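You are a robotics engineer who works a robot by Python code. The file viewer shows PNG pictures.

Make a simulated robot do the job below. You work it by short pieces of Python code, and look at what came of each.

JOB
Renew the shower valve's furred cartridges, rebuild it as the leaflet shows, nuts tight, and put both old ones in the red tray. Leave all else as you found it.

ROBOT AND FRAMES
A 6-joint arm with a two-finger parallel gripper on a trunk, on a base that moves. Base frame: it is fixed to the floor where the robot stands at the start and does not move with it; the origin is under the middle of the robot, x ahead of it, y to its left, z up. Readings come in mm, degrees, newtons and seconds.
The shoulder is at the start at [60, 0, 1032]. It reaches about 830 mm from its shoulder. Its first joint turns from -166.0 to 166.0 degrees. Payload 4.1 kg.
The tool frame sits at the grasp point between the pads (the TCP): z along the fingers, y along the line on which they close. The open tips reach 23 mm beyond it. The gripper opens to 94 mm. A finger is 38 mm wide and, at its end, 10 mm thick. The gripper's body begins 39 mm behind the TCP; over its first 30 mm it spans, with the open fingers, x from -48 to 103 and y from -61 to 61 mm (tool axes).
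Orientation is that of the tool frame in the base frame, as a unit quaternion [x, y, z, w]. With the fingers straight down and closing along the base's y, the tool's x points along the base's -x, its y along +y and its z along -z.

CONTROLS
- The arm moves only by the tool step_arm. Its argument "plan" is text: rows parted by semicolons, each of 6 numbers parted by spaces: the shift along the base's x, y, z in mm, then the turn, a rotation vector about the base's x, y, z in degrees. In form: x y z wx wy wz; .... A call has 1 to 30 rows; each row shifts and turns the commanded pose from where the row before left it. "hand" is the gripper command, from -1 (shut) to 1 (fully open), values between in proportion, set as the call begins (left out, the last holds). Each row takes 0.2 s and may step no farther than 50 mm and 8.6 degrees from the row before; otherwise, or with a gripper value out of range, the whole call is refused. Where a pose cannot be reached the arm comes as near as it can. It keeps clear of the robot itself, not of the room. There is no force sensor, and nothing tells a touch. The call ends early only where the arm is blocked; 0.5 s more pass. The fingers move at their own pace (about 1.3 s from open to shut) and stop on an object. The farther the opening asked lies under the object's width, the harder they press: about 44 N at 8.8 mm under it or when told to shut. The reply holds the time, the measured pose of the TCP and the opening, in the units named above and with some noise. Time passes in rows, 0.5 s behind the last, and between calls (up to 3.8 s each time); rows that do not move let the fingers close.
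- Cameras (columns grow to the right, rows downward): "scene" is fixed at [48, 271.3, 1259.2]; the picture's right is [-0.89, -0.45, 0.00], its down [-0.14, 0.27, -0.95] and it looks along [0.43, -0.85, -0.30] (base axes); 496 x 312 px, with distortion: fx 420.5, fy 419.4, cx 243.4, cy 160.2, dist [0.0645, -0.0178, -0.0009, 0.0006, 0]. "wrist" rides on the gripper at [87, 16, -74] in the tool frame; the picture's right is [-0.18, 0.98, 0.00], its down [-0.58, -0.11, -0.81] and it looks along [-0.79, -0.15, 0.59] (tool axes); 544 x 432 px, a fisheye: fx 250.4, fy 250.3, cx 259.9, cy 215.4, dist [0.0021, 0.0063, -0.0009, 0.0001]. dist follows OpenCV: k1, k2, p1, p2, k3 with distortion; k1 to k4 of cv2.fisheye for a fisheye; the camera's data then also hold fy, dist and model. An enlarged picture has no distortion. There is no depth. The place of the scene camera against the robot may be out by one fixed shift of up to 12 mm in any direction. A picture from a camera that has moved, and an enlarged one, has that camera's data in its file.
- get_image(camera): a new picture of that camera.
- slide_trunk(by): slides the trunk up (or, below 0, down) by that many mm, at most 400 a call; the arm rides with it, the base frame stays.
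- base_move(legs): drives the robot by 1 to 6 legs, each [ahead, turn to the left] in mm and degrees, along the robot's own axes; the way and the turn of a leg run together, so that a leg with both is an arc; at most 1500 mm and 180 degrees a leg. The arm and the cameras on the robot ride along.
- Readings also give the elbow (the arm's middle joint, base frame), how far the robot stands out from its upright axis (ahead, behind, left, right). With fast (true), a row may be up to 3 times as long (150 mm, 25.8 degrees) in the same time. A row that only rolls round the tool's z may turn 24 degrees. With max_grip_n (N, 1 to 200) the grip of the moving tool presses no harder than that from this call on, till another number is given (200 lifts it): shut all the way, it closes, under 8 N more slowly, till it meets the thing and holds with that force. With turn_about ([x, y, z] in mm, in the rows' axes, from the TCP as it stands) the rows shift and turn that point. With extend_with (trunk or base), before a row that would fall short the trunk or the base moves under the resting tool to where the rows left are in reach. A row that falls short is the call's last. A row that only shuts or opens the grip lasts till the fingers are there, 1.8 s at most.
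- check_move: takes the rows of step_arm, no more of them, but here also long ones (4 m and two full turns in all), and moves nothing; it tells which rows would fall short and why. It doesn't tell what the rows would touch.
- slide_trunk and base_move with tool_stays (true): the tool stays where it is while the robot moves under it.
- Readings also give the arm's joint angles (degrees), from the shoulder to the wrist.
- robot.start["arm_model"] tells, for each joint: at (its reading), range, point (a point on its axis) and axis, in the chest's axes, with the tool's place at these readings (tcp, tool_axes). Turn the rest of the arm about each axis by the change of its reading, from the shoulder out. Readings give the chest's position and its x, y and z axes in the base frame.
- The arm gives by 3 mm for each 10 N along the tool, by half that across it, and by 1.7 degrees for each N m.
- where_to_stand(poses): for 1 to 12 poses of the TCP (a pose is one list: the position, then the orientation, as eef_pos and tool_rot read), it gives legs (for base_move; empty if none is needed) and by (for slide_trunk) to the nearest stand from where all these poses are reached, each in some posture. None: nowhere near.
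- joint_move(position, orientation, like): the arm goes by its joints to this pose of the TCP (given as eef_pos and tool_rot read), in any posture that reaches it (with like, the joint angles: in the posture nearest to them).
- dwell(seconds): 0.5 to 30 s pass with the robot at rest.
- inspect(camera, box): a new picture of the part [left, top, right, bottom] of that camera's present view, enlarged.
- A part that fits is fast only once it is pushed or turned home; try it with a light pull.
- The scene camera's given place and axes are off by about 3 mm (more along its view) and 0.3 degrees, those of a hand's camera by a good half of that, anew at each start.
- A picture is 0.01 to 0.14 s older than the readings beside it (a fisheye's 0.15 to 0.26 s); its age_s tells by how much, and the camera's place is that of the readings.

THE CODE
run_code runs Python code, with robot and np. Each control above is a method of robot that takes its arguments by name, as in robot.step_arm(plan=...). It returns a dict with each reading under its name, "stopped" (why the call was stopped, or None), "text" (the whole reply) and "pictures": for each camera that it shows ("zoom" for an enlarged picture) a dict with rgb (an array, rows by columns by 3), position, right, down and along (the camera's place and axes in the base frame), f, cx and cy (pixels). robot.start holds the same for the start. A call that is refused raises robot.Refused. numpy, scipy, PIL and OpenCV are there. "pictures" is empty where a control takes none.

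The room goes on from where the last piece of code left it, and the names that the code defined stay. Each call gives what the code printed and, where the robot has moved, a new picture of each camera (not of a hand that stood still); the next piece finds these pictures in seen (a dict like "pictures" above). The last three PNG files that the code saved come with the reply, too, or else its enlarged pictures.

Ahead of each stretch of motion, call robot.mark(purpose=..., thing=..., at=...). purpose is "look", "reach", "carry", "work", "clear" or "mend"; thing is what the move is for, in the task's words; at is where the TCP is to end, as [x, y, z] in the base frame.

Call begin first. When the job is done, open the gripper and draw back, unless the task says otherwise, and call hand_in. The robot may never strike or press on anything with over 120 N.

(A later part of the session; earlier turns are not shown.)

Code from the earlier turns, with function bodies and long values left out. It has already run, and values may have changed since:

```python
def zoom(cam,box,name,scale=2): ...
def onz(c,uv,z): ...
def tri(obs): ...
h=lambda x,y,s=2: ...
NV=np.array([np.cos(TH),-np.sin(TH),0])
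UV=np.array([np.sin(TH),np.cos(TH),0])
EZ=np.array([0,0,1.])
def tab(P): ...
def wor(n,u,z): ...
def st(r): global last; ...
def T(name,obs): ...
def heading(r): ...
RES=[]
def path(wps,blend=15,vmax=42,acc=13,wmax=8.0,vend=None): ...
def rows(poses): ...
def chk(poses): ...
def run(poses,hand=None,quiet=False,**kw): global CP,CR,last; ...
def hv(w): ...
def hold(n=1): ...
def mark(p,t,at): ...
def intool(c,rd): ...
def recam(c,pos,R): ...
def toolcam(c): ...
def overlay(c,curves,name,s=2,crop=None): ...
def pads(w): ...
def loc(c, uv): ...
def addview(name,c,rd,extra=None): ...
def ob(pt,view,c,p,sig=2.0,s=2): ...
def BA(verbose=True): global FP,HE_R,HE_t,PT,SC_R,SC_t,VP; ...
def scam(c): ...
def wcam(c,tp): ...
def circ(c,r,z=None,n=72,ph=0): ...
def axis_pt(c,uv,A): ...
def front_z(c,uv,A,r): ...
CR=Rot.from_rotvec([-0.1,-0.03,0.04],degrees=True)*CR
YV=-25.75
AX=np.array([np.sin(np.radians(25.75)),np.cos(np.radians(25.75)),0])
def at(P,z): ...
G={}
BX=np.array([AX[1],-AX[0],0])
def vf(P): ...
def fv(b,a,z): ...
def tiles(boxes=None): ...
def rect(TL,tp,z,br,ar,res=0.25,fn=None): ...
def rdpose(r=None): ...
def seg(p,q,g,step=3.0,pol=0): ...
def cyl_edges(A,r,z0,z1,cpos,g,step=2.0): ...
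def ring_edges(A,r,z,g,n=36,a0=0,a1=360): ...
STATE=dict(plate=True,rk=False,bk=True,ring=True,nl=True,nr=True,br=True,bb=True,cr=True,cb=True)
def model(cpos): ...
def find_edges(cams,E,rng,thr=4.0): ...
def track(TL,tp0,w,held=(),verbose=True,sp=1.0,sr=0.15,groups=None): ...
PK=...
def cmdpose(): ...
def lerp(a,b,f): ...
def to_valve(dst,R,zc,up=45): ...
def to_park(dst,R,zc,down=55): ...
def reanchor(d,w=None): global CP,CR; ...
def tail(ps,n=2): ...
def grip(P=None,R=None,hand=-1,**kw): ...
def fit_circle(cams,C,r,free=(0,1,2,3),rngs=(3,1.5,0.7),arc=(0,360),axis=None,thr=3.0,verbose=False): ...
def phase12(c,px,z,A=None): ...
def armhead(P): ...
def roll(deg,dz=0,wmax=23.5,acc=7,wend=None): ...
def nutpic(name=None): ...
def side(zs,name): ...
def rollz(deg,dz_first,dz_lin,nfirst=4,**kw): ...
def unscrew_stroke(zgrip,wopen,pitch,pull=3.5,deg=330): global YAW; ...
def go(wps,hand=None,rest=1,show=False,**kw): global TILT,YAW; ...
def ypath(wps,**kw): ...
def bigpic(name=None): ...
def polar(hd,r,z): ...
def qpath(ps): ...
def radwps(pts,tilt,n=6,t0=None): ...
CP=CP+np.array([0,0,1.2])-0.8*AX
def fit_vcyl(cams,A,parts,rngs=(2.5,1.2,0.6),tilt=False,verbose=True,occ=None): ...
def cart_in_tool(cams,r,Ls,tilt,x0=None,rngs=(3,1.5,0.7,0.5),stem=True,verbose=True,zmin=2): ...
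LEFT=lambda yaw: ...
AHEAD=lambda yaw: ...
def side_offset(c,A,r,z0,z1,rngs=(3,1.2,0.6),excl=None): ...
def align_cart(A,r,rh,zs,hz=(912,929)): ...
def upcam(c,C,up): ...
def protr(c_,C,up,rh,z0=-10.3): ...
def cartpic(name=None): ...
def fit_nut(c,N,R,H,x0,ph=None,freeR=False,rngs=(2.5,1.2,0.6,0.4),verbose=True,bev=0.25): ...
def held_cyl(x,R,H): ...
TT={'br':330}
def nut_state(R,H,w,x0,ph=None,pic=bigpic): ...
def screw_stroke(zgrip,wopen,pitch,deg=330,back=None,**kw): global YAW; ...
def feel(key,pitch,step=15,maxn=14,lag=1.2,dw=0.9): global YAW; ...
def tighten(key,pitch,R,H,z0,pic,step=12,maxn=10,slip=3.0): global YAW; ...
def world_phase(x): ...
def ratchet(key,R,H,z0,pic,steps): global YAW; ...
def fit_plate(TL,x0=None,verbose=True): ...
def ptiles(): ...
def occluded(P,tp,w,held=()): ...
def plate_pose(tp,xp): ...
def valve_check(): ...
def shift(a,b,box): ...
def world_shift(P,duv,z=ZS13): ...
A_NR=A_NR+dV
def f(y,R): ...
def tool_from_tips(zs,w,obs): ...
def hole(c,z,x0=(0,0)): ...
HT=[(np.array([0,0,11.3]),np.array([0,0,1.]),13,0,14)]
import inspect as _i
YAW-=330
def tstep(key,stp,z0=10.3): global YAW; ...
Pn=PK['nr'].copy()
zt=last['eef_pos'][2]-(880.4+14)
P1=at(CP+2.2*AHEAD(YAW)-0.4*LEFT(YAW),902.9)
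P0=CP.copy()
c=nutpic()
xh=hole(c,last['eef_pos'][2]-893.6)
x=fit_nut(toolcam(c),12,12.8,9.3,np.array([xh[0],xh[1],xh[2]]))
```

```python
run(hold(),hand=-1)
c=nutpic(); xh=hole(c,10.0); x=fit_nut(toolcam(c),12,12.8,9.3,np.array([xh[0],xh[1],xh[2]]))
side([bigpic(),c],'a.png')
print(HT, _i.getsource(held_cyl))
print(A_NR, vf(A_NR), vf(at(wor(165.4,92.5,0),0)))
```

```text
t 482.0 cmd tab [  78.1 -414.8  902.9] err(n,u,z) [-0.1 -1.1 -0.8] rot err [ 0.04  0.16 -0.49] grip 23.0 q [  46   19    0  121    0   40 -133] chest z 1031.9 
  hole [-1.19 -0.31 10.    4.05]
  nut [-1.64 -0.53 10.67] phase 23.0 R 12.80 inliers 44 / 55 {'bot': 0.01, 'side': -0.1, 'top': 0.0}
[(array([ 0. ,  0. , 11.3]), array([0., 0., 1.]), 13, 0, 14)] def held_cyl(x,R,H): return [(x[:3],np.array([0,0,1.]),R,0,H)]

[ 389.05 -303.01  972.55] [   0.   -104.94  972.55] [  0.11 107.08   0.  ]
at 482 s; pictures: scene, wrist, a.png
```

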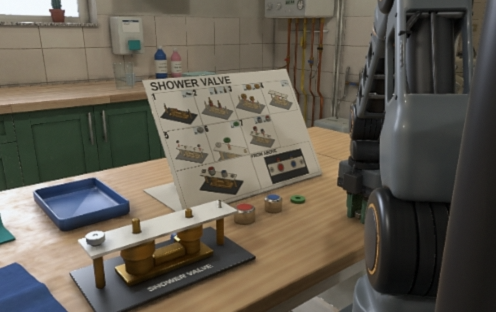

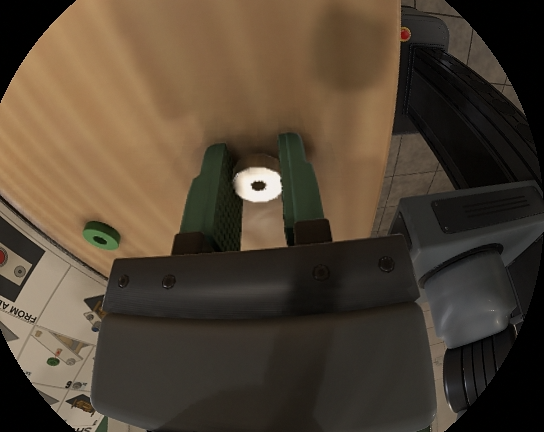

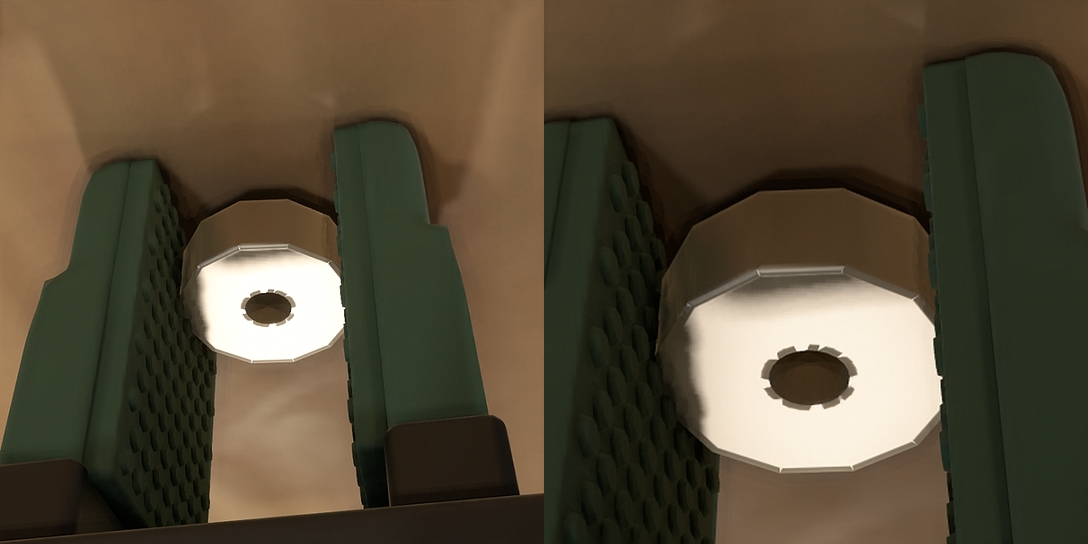

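```python
HT=[(np.array([-1.,-0.3,10.0]),np.array([0,0,1.]),13,0,14)]
Y1=145.5
Pt=at(A_NR-1.0*AHEAD(Y1)+0.3*LEFT(Y1)+0.8*AX,999.3)
wps=[(at(CP,945),YAW+6),(at(lerp(CP,Pt,0.55),1012),None),(at(Pt,1016),Y1),(Pt,Y1)]
ps,_,_=ypath(wps,vend=(8,5))
SH=np.array([62.6,-185])
for p,R in ps:
    M=R.as_matrix(); yw=np.degrees(np.arctan2(-M[1,0],-M[0,0])); hd=np.degrees(np.arctan2(*(p[:2]-SH)[::-1]))
    print(vf(p).round(0),round(yw,1),'J7',round(hd-yw,1))
```

```text
[ -71. -403.  910.] 65.2 J7 -134.7
[ -71. -403.  929.] 68.0 J7 -137.4
[ -67. -385.  952.] 70.2 J7 -137.3
[ -58. -348.  967.] 70.2 J7 -131.8
[ -49. -310.  983.] 70.2 J7 -125.8
[ -39. -273.  998.] 70.2 J7 -119.4
[ -31. -236. 1012.] 72.0 J7 -114.6
[ -27. -221. 1013.] 80.3 J7 -120.2
[ -23. -206. 1013.] 88.5 J7 -125.8
[ -20. -191. 1013.] 96.8 J7 -131.4
[ -16. -177. 1014.] 105.1 J7 -137.1
[ -13. -162. 1014.] 113.3 J7 -142.8
[  -9. -147. 1015.] 121.6 J7 -148.5
[  -6. -132. 1015.] 129.9 J7 -154.3
[  -2. -119. 1016.] 137.6 J7 -159.7
[  -0. -109. 1016.] 143.0 J7 -163.5
[   1. -105. 1009.] 145.3 J7 -165.2
[   1. -105. 1003.] 145.5 J7 -165.3
[   1. -105.  999.] 145.5 J7 -165.3
at 482 s; pictures: none, as the robot has not moved
```

```python
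wps=[(at(CP,945),YAW+10),(at(lerp(CP,Pt,0.55),1012),112),(at(Pt,1016),Y1),(Pt,Y1)]
ps,_,_=ypath(wps,vend=(8,5))
J=[]
for p,R in ps:
    M=R.as_matrix(); yw=np.degrees(np.arctan2(-M[1,0],-M[0,0])); hd=np.degrees(np.arctan2(*(p[:2]-SH)[::-1])); J.append(round(hd-yw))
print(J); assert min(J)>=-167
mark('carry','right thumb nut',at(Pt,985))
go(wps,rest=3)
TL=tiles(); tp=track(TL,rdpose(),last['grip_width'],held=HT,verbose=2,sp=1.5)
c=nutpic(); xh=hole(c,10.0)
s=zoom('scene',[185,165,255,219],'s.png',scale=2); side([bigpic(),c],'a.png')
print(vf(A_NR))
```

```text
[-135, -139, -144, -147, -150, -152, -154, -156, -158, -161, -163, -165, -165, -165, -165]
t 485.5 cmd tab [ 159.4 -119.1  999.3] err(n,u,z) [ 0.3 -2.3  0.2] rot err [-0.04  0.25 -0.52] grip 23.0 q [  -4    3    0  122    0   55 -165] chest z 1031.9 
  track: valve frame [   0.86 -105.24  999.89] +- [0.2 0.2 0.5] | minus cmd (b,a,z) [-0.09 -0.65  0.59] rot [-0.07  0.4  -0.43] | minus reading [-0.46  1.61  0.39]
   {'bL': (17, 0.04, 0.02), 'pF': (68, -0.03, 0.01), 'pL': (2, -0.28, 0.02), 'pN': (41, -0.04, 0.03), 'pR': (7, 0.03, 0.01)}
  hole [-1.22 -0.34 10.    3.37]
[   0.   -104.94  972.55]
at 486 s; pictures: scene, wrist, s.png, a.png
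```

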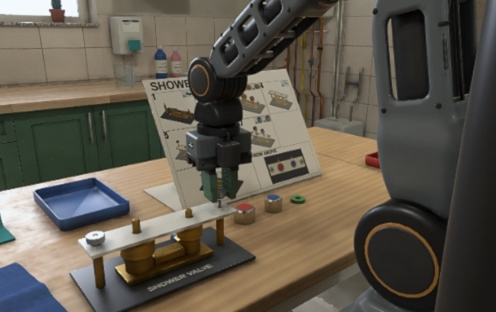

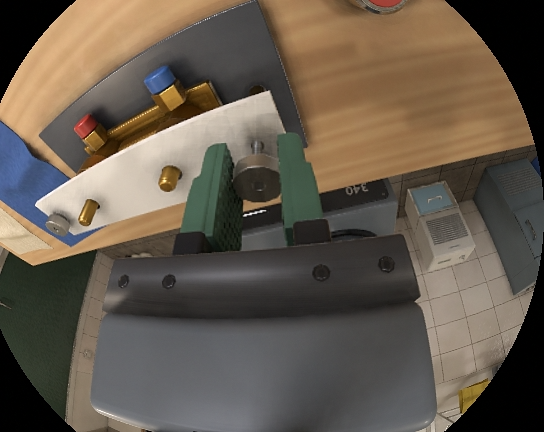

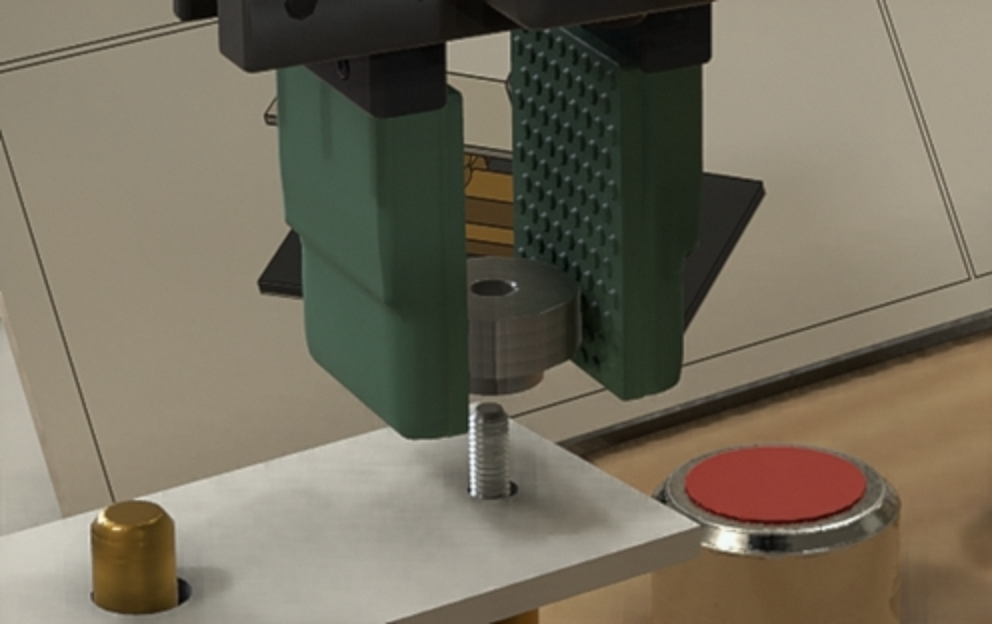

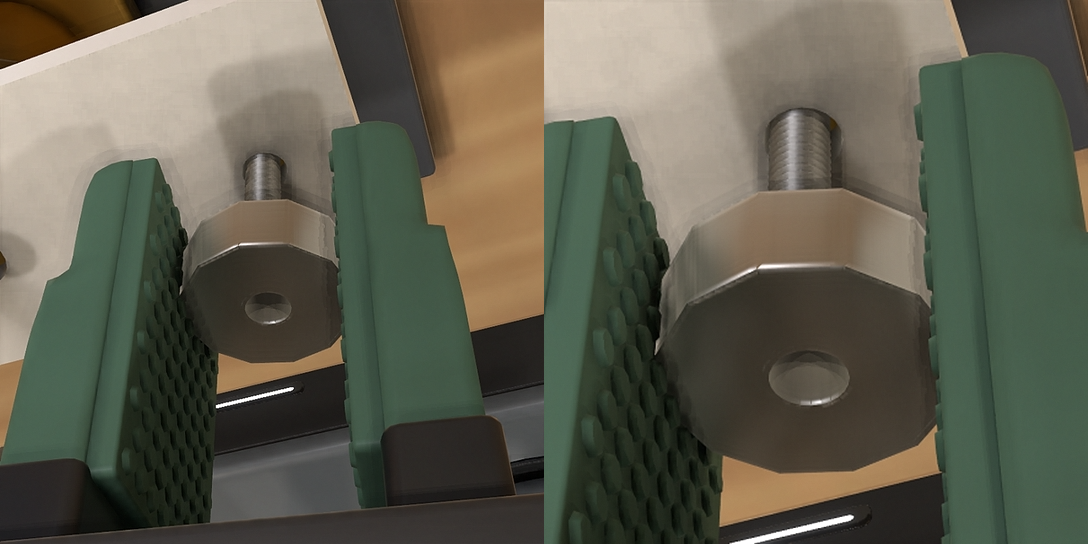

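```python
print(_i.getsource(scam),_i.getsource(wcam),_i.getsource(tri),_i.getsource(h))
sc=scam(s)
print('scene: hole',axis_pt(sc,h(494,288),A_NR),'stud top',axis_pt(sc,h(489,409),A_NR),'stud base',axis_pt(sc,h(489,490),A_NR))
wc=wcam(c,tp)
print('wrist: hole',axis_pt(wc,(809-544,378),A_NR),'stud',axis_pt(wc,(799.5-544,150),A_NR))
Ph=tp[0]+tp[1]@np.array([xh[0],xh[1],xh[2]]); print('hole by tool',vf(Ph))
try:
    r=tri([sc,wc],[h(494,288),(809-544,378)]); print(r, vf(r[0]) if isinstance(r,tuple) else vf(r))
except Exception as e: print(e)
```

```text
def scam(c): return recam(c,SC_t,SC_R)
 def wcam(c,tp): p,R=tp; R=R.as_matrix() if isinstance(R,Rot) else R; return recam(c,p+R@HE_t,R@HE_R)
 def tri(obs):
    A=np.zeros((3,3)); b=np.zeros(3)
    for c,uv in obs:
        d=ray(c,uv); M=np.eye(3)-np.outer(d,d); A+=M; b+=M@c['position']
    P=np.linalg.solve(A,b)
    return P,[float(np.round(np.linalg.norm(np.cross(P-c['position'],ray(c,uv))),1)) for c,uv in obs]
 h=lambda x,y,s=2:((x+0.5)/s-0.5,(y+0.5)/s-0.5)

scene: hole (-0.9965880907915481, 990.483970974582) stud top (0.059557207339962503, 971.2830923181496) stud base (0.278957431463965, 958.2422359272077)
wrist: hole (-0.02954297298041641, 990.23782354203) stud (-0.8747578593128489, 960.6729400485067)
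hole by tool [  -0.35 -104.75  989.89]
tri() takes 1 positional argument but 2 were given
at 486 s; pictures: none, as the robot has not moved
```

```python
Ph,res=tri([(sc,h(494,288)),(wc,(809-544,378))]); print('hole',vf(Ph),res)
def lvec(c,A):
    d=at(A,0)-at(c['position'],0); d/=np.linalg.norm(d); return np.cross(EZ,d)
ls,lw=lvec(sc,A_NR),lvec(wc,A_NR)
print('left vectors (b,a)',ls@BX,ls@AX,'|',lw@BX,lw@AX)
print(side_offset(wc,A_NR,3.0,959.5,964))
print(side_offset(sc,A_NR,3.0,960,969))
print('nut bottom in scene', axis_pt(sc,h(492,392),A_NR), front_z(sc,h(492,393),A_NR,7.5))
zz=zoom('scene',[210,190,230,212],'s.png',scale=2)
```

```text
hole [  -0.22 -105.37  990.35] [0.5, 0.5]
left vectors (b,a) 0.551908840264866 0.8339044501844864 | -0.3395133098093532 -0.940601250510703
(array([-0.71, -0.7 ,  0.  ]), np.float64(0.00432300163325814), np.float64(0.4625400952024778), np.float64(-0.925441612452211), (7, 7), 0.04)
(array([ 0.86,  0.51, -0.  ]), np.float64(0.36741795799925), np.float64(-7.391743202764623), np.float64(-0.26866838597355736), (12, 13), 0.12)
nut bottom in scene (-0.4289357074349498, 973.9908516070499) 976.9895779151867
at 486 s; pictures: s.png
```

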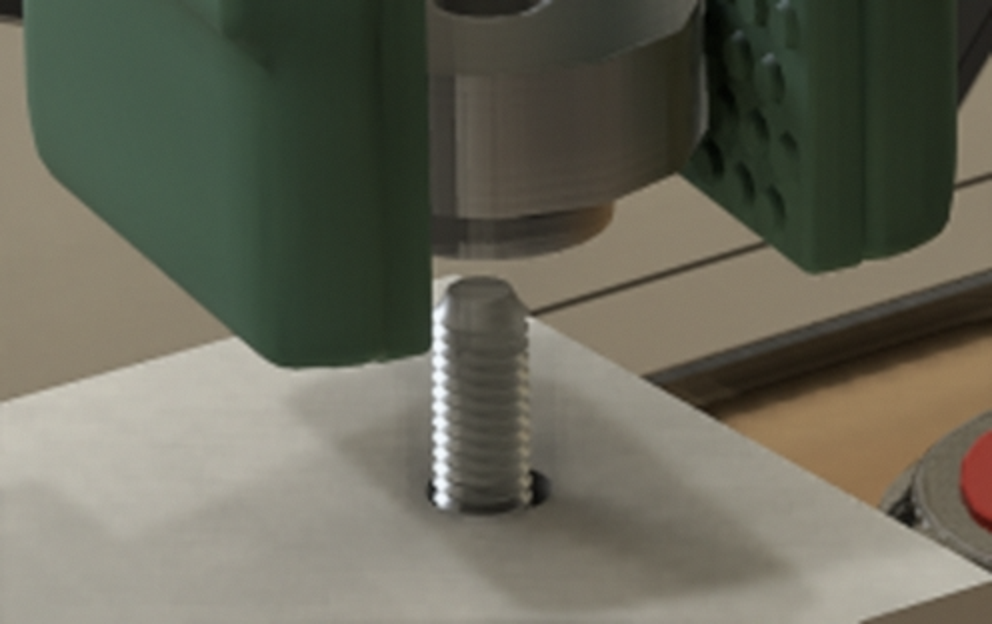

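```python
P1=CP+0.9*AX+0.2*BX
run([(at(P1,z),CR) for z in (998.8,997.5,996,994.3,992.5,991,990.3,990.3)])
c=nutpic(); xh=hole(c,10.0)
s=zoom('scene',[185,165,255,219],'s.png',scale=2); side([bigpic(),c],'a.png')
```

```text
t 487.2 cmd tab [ 159.6 -118.2  990.3] err(n,u,z) [-1.  -0.5 -0.2] rot err [-0.04  0.25 -0.52] grip 23.0 q [  -4    4    0  123    0   53 -165] chest z 1031.9 
  hole [-1.21 -0.35 10.    3.38]
at 487 s; pictures: scene, wrist, s.png, a.png
```

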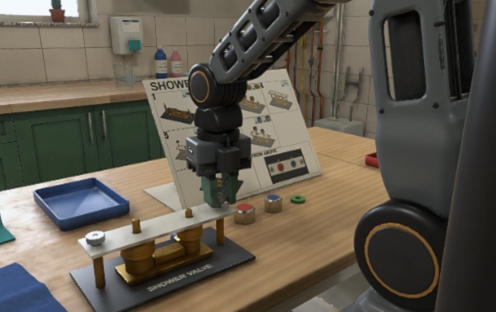

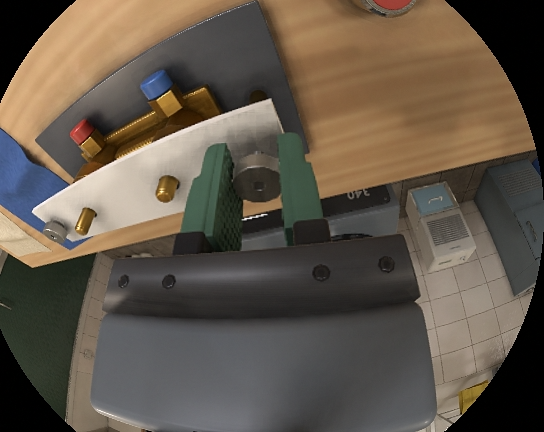

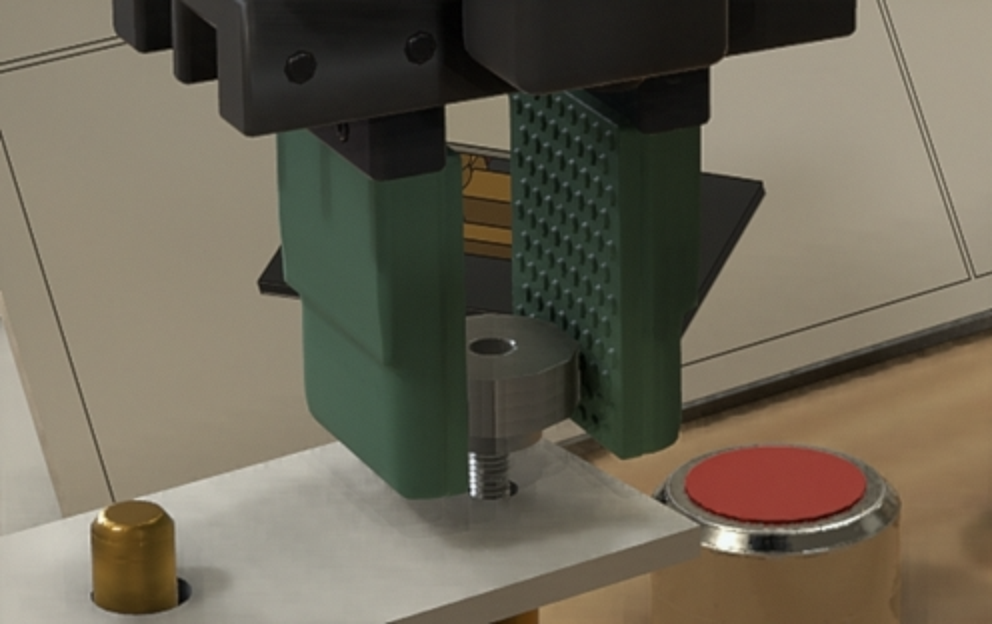

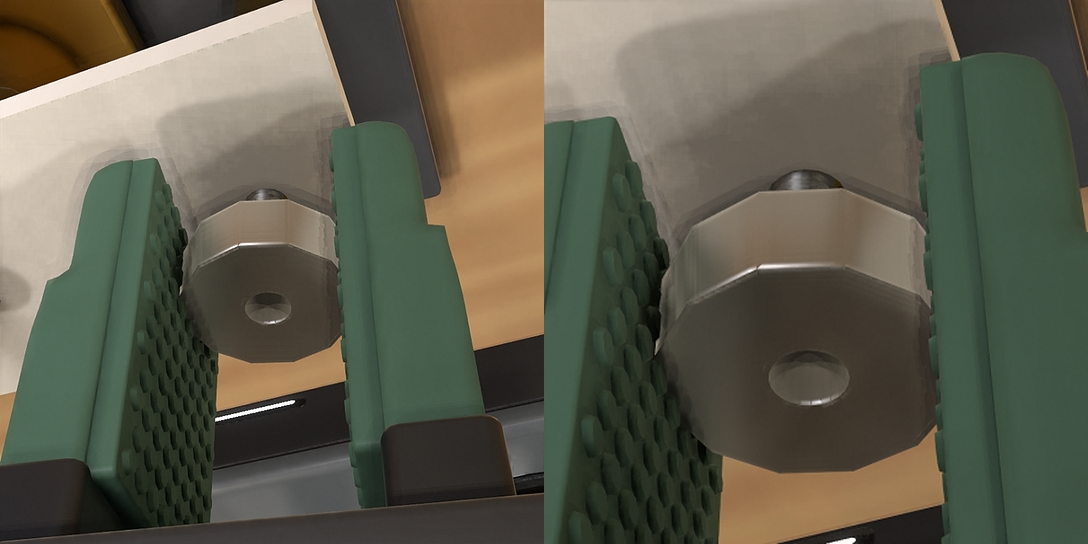

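```python
mark('work','right thumb nut',at(CP,981.6))
run([(at(CP,z),CR) for z in (988.3,986.3,984.6,983.3,982.6,982.6)])
z0=last['eef_pos'][2]; s0=zoom('scene',[185,165,255,219],'s0.png',scale=2)
print(z0)
```

```text
t 488.5 cmd tab [ 159.6 -118.2  982.6] err(n,u,z) [-0.5 -0.4  3.8] rot err [ 0.14  0.08 -0.52] grip 23.0 q [  -4    4    0  124    0   52 -165] chest z 1032.0 
986.4
at 489 s; pictures: scene, wrist, s0.png
```

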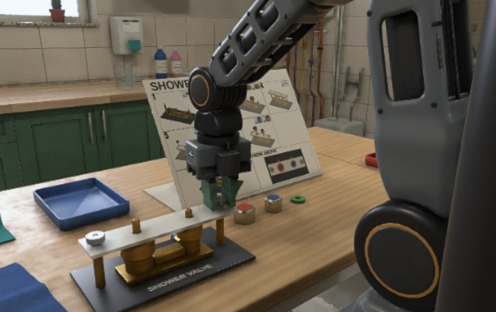

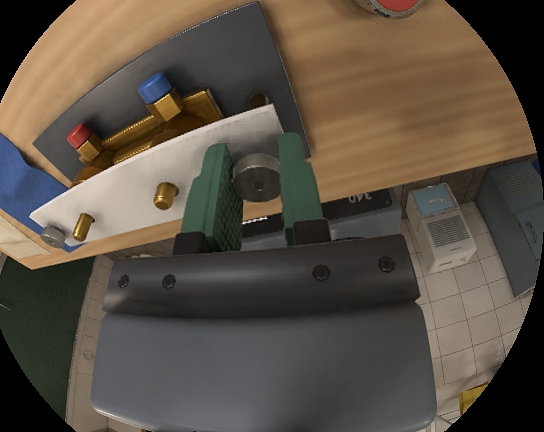

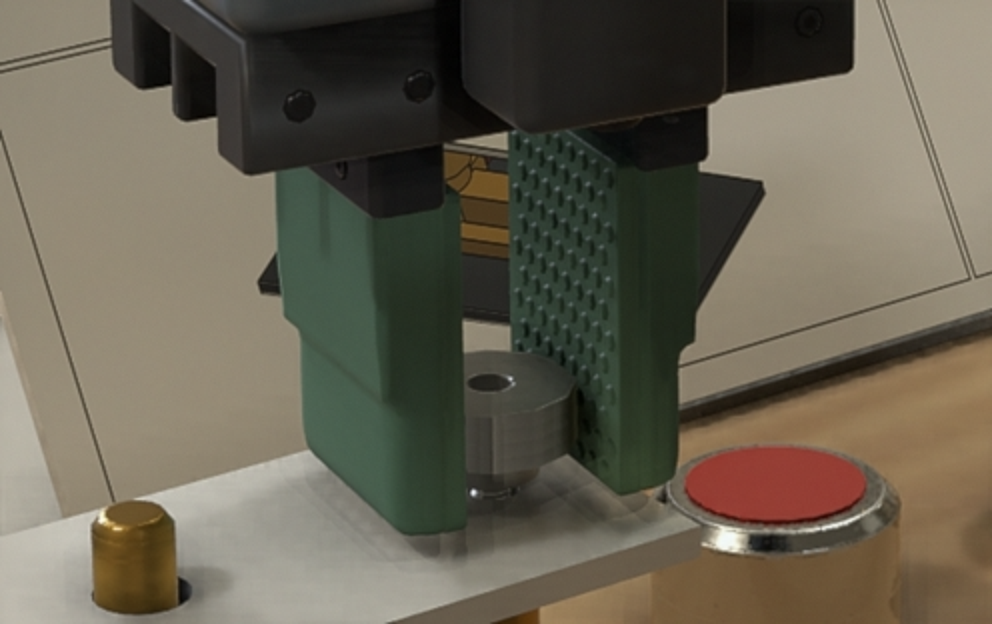

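```python
off=np.array([-0.7,-0.3,0]); NAX=CP+CR.apply(off)
ps=[(p+(CR.apply(off)-R.apply(off)),R) for p,R in roll(-330,-0.6,acc=5)]
run(tail(ps,1)); YAW-=330; TT['nr']=330
s=zoom('scene',[185,165,255,219],'s.png',scale=2); c=nutpic(); side([bigpic(),c],'a.png'); xh=hole(c,10.0)
print(last['eef_pos'], vf(NAX), vf(CP))
```

```text
t 492.6 cmd tab [ 159.8 -117.8  982. ] err(n,u,z) [-0.7 -1.9  2.5] rot err [ 0.01  0.23 -0.2 ] grip 23.0 q [ -4   4   0 124   0  52 165] chest z 1032.0 
  hole [-1.13 -0.32 10.    3.37]
[389.5, -303.6, 984.5] [   0.5  -103.29  982.6 ] [   1.26 -103.31  982.  ]
at 493 s; pictures: scene, wrist, s.png, a.png
```

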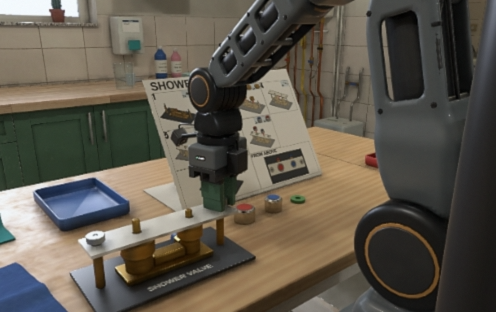

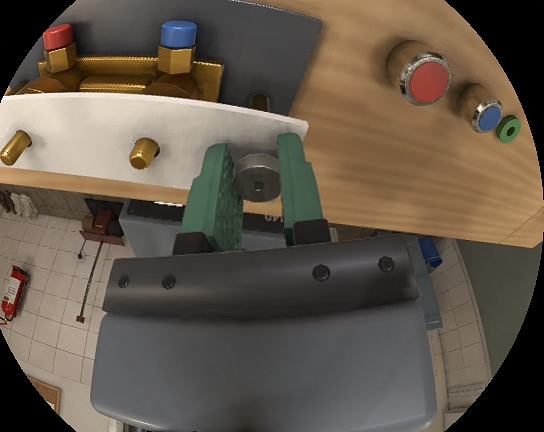

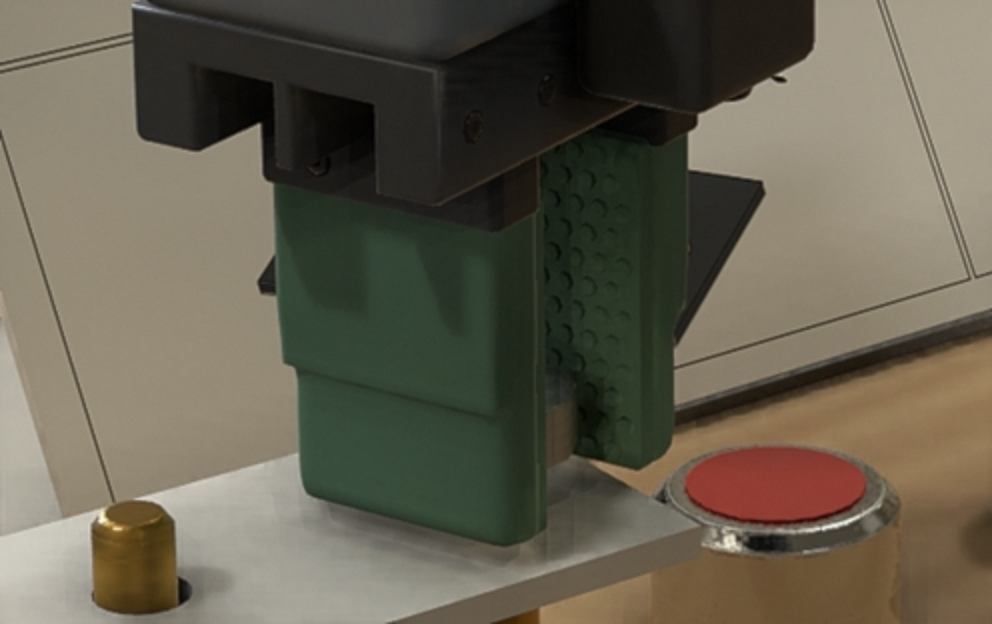

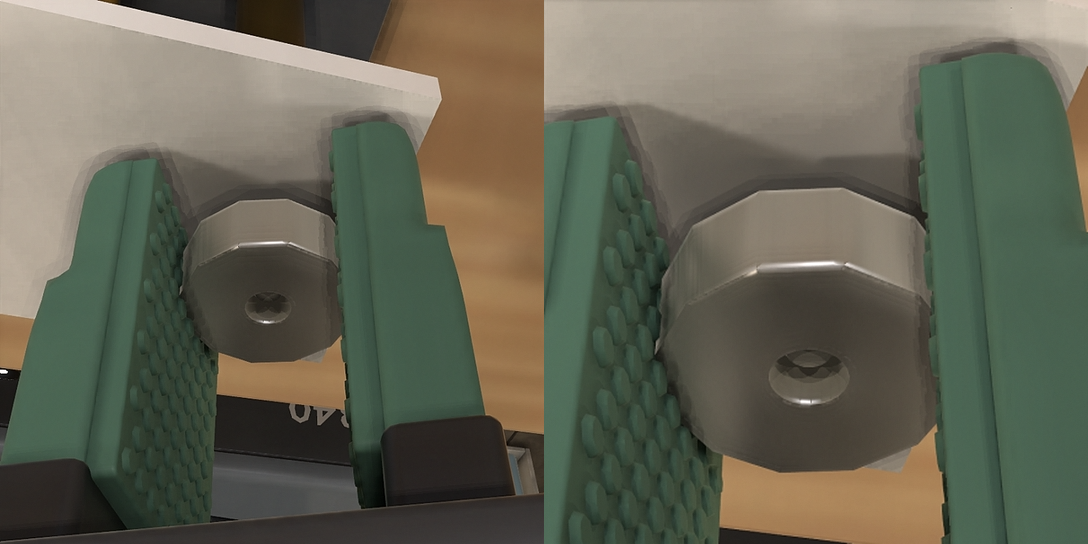

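```python
def stroke2(Pxy,zgrip,back,deg,wopen=36,pitch=1.0):
    global YAW
    d=at(Pxy,zgrip)-CP
    ps=[(p+d*min(1,(i+1)/4),R) for i,(p,R) in enumerate(roll(back,0))]
    run(hold()+ps,hand=hv(wopen),quiet=True)
    run(hold()+roll(-deg,-pitch*deg/360),hand=-1); YAW+=back-deg
PN=fv(0.5,-103.6,0)
stroke2(PN,984.0,315,315); TT['nr']+=315
a0=bigpic(); x=fit_nut(toolcam(nutpic()),12,12.8,9.3,np.array([0,0,10.5])); print(last['eef_pos'])
assert 22<last['grip_width']<25.5
stroke2(PN,983.2,315,315); TT['nr']+=315
a=bigpic(); x=fit_nut(toolcam(nutpic()),12,12.8,9.3,np.array([0,0,10.5])); print(last['eef_pos'])
side([a0,a],'a.png'); s=zoom('scene',[185,165,255,219],'s.png',scale=2); print(TT)
```

```text
t 501.7 cmd tab [ 159.  -118.1  983.1] err(n,u,z) [-0.5 -1.7  1.9] rot err [ 0.    0.   -0.43] grip 23.3 q [ -4   4   0 124   0  52 165] chest z 1032.0 
  nut [ 0.32 -0.14  9.48] phase 7.8 R 12.80 inliers 43 / 55 {'bot': 0.0, 'side': -0.22, 'top': 0.0}
[388.9, -303.4, 985.0]
t 510.7 cmd tab [ 159.  -118.1  982.3] err(n,u,z) [-0.3 -0.5  0.3] rot err [ 0.    0.11 -0.43] grip 23.0 q [ -4   4   0 124   0  52 165] chest z 1032.0 
  nut [ 0.37 -0.14  9.41] phase 23.5 R 12.80 inliers 46 / 60 {'bot': 0.0, 'side': 0.02, 'top': -0.01}
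[389.6, -302.4, 982.6]
{'br': 1118, 'bb': 1151, 'nl': 1132, 'nr': 960}
at 511 s; pictures: scene, wrist, a.png, s.png
```

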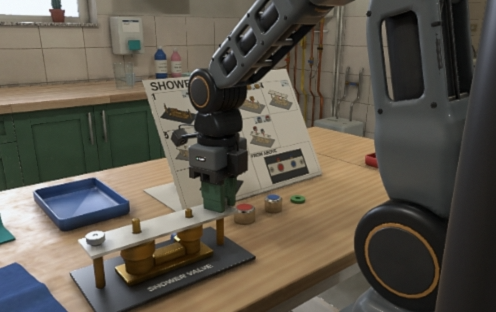

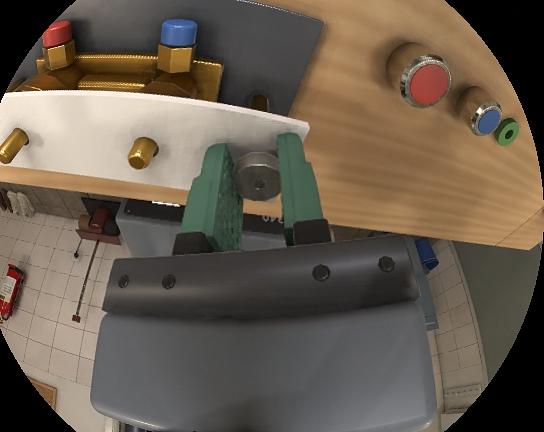

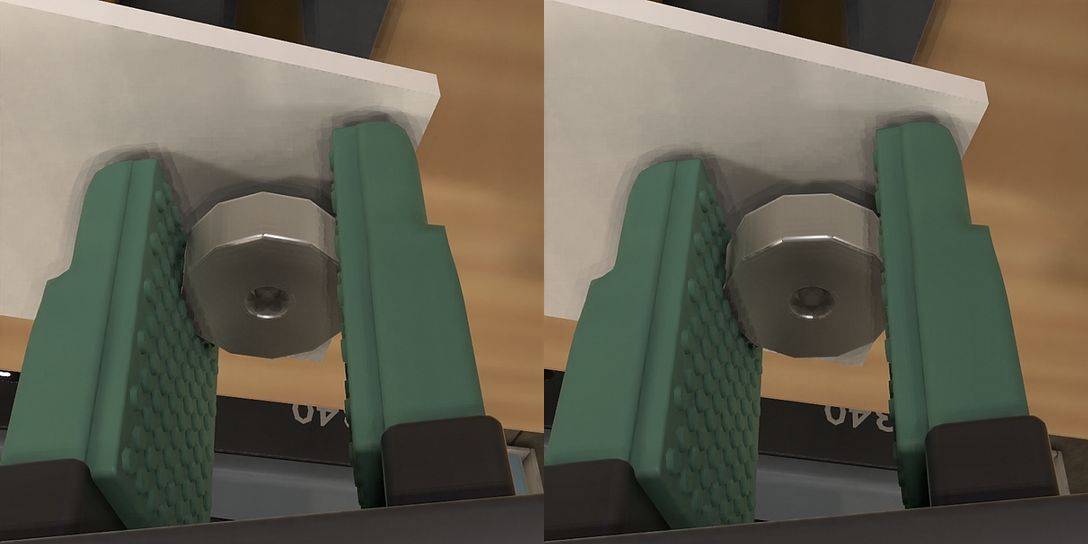

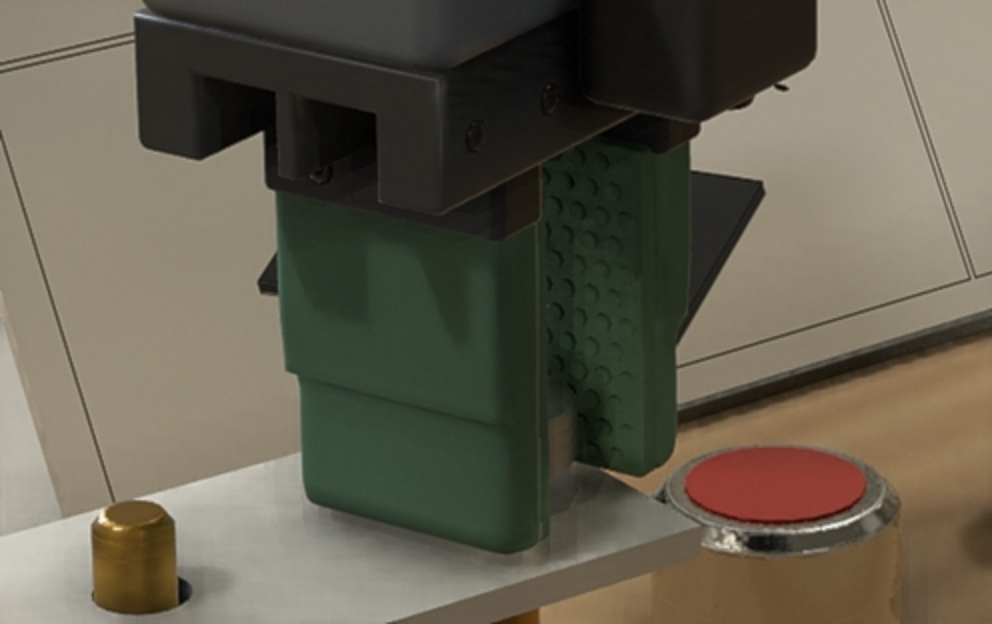

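```python
stroke2(PN,982.6,315,135); TT['nr']+=135
x=fit_nut(toolcam(nutpic()),12,12.8,9.3,np.array([0,0,10.])); print(last['eef_pos'],'nut angle',world_phase(x),TT,'rot err',RES[-1]['w'][2])
ims=[nutpic()]; p0=x[3]
if abs((p0-8+15)%30-15)<3:
    for stp in (15,12,10):
        x=tstep('nr',stp); ims.append(nutpic())
        if abs((x[3]-p0+15)%30-15)>6: break
side(ims[-3:],'a.png')
```

```text
t 518.0 cmd tab [ 159.  -118.1  982.2] err(n,u,z) [-0.5 -0.6 -0.1] rot err [0.12 0.11 0.03] grip 22.8 q [ -4   4   0 124   0  52 -16] chest z 1031.9 
  nut [-1.26 -0.38 10.54] phase 7.8 R 12.80 inliers 42 / 55 {'bot': -0.01, 'side': -0.06, 'top': 0.01}
[389.4, -302.4, 982.1] nut angle 17.706819220768665 {'br': 1118, 'bb': 1151, 'nl': 1132, 'nr': 1095} rot err 0.02871076957355855
1110 rot err 0.39 phase in hand 6.4 nut angle 4.5 grip 22.9 x [-1.3 -0.2 10.5] z 982.1
1122 rot err 0.76 phase in hand 4.8 nut angle 24.4 grip 23.0 x [-2.1 -0.5 11.2] z 982.1
1132 rot err 0.64 phase in hand 26.0 nut angle 23.1 grip 24.4 x [-0.1 -0.2  9.6] z 982.2
at 521 s; pictures: scene, wrist, a.png
```

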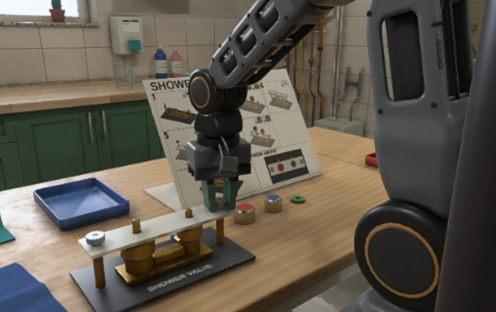

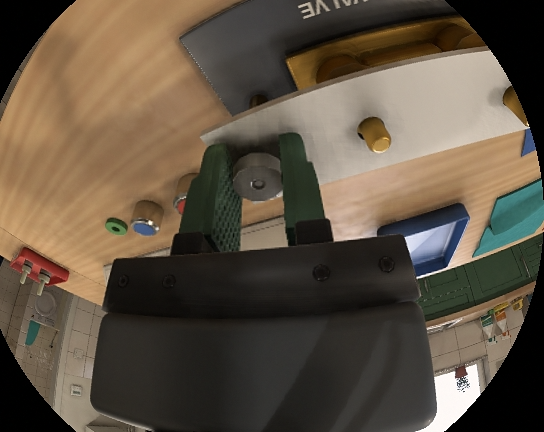

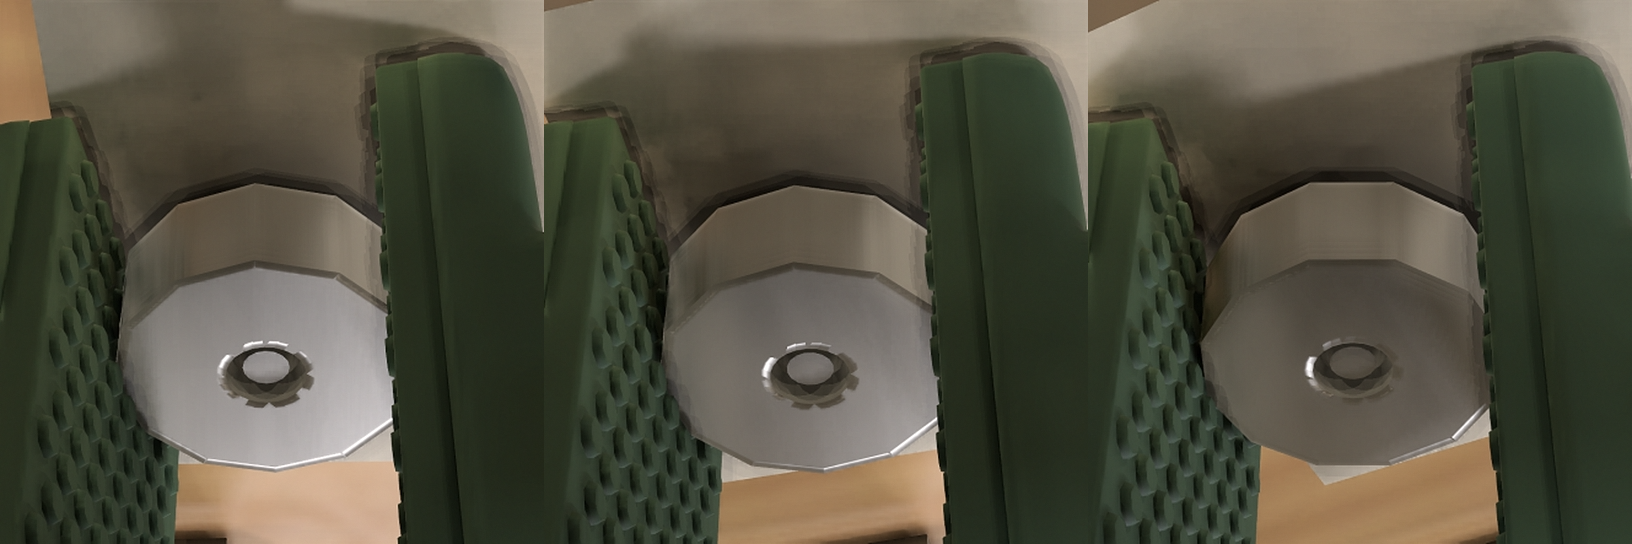

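```python
STATE['nr']=True
mark('clear','right thumb nut',CP)
run(hold(),hand=hv(50),quiet=True)
Pn=PK['ring'].copy()
mark('reach','green ring',at(Pn,902.3))
go([(at(CP,1018),YAW+2),(at(lerp(CP,Pn,0.5),1008),(YAW+YV)/2),(at(Pn,962),YV),(at(Pn,911),YV)],rest=3,show=True)
c=zoom('wrist',[180,80,340,220],'r.png',scale=2)
print(G['ring'].keys() if isinstance(G['ring'],dict) else type(G['ring']))
side([G['ring'],G['ring_rel'],c],'a.png')
```

```text
[[0, -104, 989], [1, -104, 1007], [7, -128, 1016], [18, -167, 1013], [29, -206, 1010], [39, -245, 1004], [50, -282, 991], [60, -319, 978], [70, -356, 964], [72, -363, 936], [72, -363, 918], [72, -363, 911]]
t 524.6 cmd tab [ 222. -380.  911.] err(n,u,z) [-1.3 -0.6  0.9] rot err [ 0.03  0.11 -0.49] grip 50.3 q [ 30  31   0  99   0  49 -28] chest z 1031.9 
dict_keys(['position', 'right', 'down', 'along', 'f', 'cx', 'cy', 'age_s', 'rgb'])
at 525 s; pictures: scene, wrist, r.png, a.png
```

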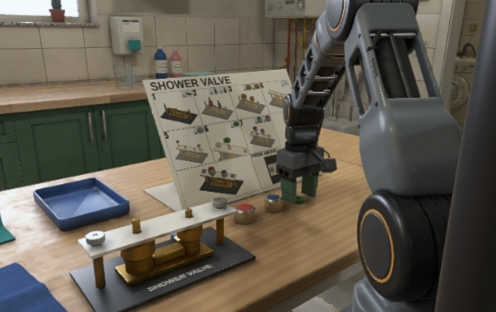

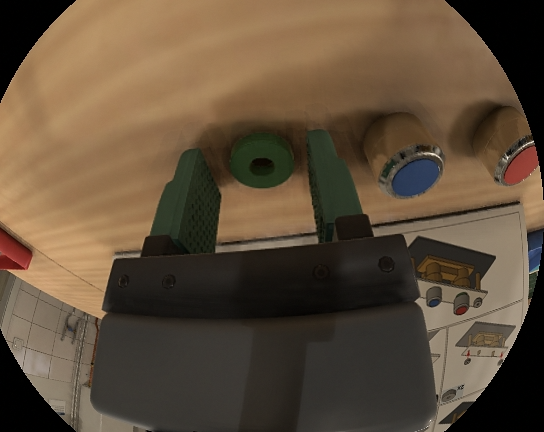

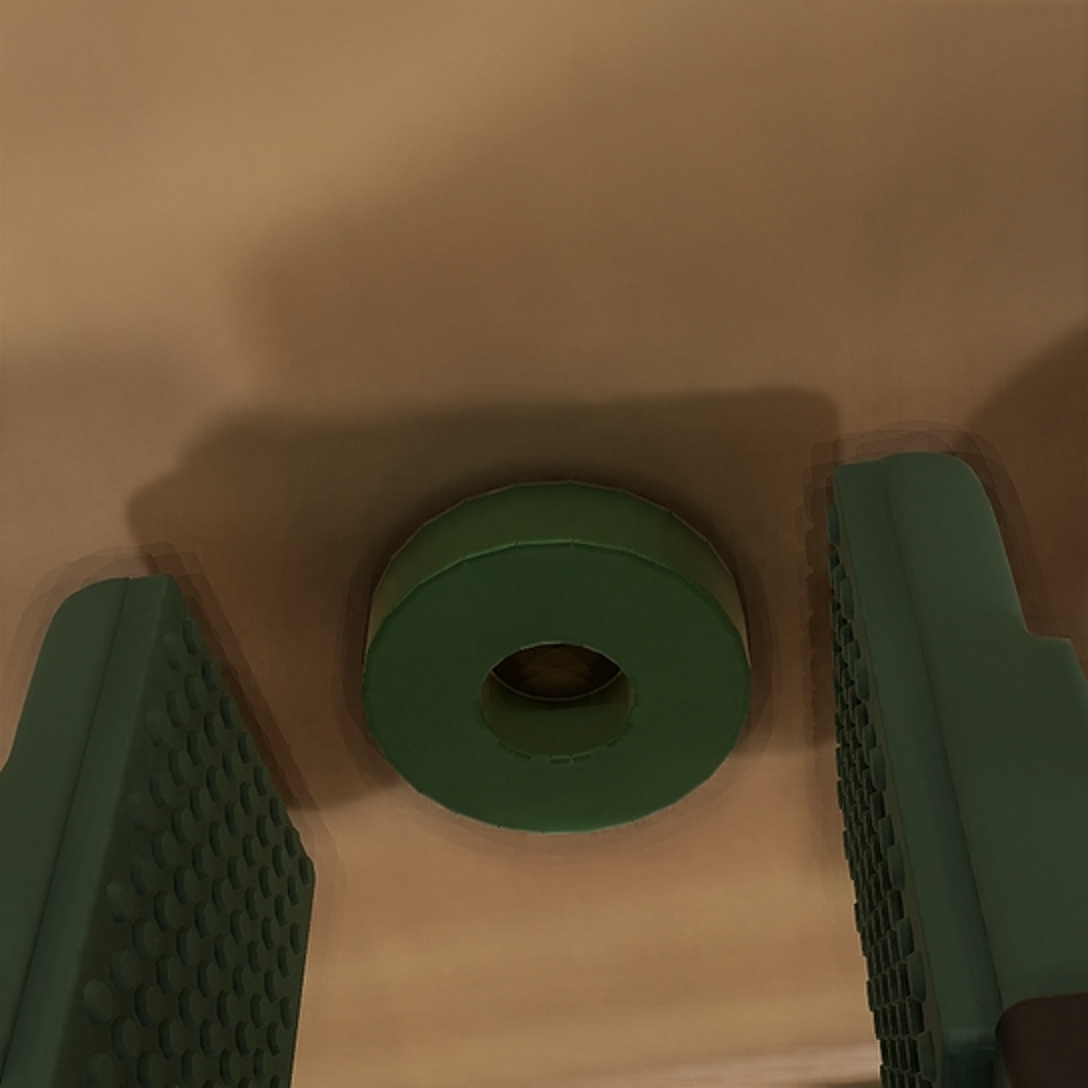

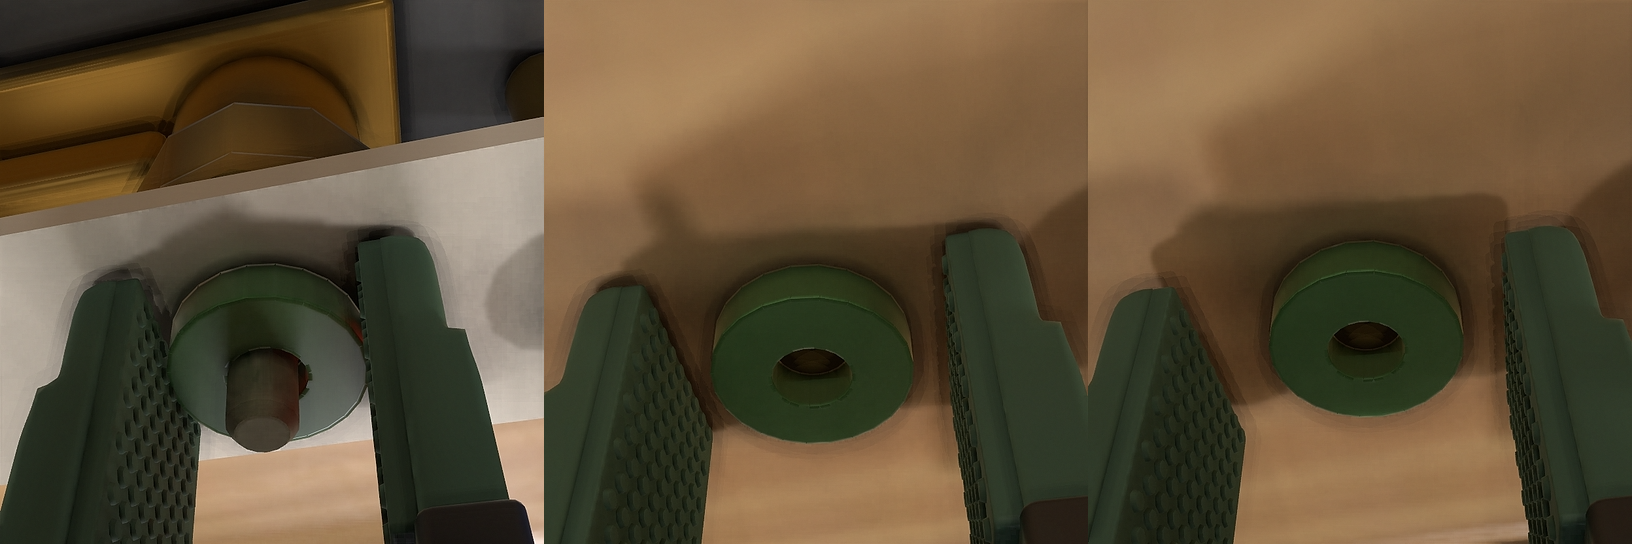

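```python
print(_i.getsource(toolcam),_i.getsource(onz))
def ringfit(c,uv,z):
    tc=toolcam(c); P=onz(tc,uv,z)
    x=fit_circle([tc],P,17,free=(0,1,3),rngs=(2,1,0.5),arc=(60,300),verbose=True); 
    x2=fit_circle([tc],x[:3],x[3],free=(0,1,3),rngs=(1,0.5),verbose=True)
    xh=fit_circle([tc],x[:3],6.6,free=(0,1,3),rngs=(1.2,0.6,0.4),verbose=True)
    print(x.round(2),x2.round(2),'hole',xh.round(2)); return x2
ringfit(G['ring_rel'],(812-544,376),16.6)
ringfit(c,(278.5,349),16.6+last['eef_pos'][2]-902.5)
print([ (r['t'],r['e'].round(1),r['g']) for r in RES if np.linalg.norm(r['cp'][:2]-Pn[:2])<5])
```

```text
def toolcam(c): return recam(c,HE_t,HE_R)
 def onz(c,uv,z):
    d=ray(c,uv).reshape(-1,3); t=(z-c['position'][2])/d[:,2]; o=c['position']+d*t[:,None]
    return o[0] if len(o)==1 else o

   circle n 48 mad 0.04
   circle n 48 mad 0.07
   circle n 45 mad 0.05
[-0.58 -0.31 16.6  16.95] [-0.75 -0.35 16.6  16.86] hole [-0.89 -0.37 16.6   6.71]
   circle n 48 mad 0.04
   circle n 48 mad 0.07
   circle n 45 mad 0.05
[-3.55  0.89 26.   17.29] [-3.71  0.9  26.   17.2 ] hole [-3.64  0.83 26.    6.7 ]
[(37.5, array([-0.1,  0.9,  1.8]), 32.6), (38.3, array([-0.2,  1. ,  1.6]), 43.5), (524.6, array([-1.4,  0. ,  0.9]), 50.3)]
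at 525 s; pictures: none, as the robot has not moved
```

```python
P1=at(CP+1.4*AHEAD(YAW)+1.1*LEFT(YAW),902.6); P0=CP.copy()
run([(P0+(P1-P0)*f,CR) for f in (0.4,0.75,0.93,1,1)])
c=zoom('wrist',[180,80,340,220],'r.png',scale=1); x=ringfit(c,(268,376),16.6)
if np.hypot(x[0],x[1])<2.5:
    run(hold(),hand=-1)
    c=zoom('wrist',[180,80,340,220],'r.png',scale=1); xr=ringfit(c,(268,376),16.6)
side([G['ring_rel'],c],'a.png')
```

```text
t 525.7 cmd tab [ 223.4 -378.9  902.6] err(n,u,z) [-0.5 -1.6  0.1] rot err [ 0.03  0.11 -0.49] grip 50.3 q [ 30  32   0  99   0  48 -28] chest z 1032.0 
   circle n 48 mad 0.05
   circle n 48 mad 0.06
   circle n 43 mad 0.03
[-0.35  0.94 16.6  17.02] [-0.52  0.91 16.6  16.92] hole [-0.69  0.91 16.6   6.79]
t 526.5 cmd tab [ 223.4 -378.9  902.6] err(n,u,z) [-0.4 -1.6  0. ] rot err [ 0.11 -0.03 -0.38] grip 32.8 q [ 30  32   0  99   0  48 -28] chest z 1031.9 
   circle n 45 mad 0.08
   circle n 47 mad 0.06
   circle n 47 mad 0.04
[-0.71 -0.45 16.6  17.14] [-0.9  -0.47 16.6  17.02] hole [-1.04 -0.36 16.6   6.79]
at 527 s; pictures: scene, wrist, r.png, a.png
```

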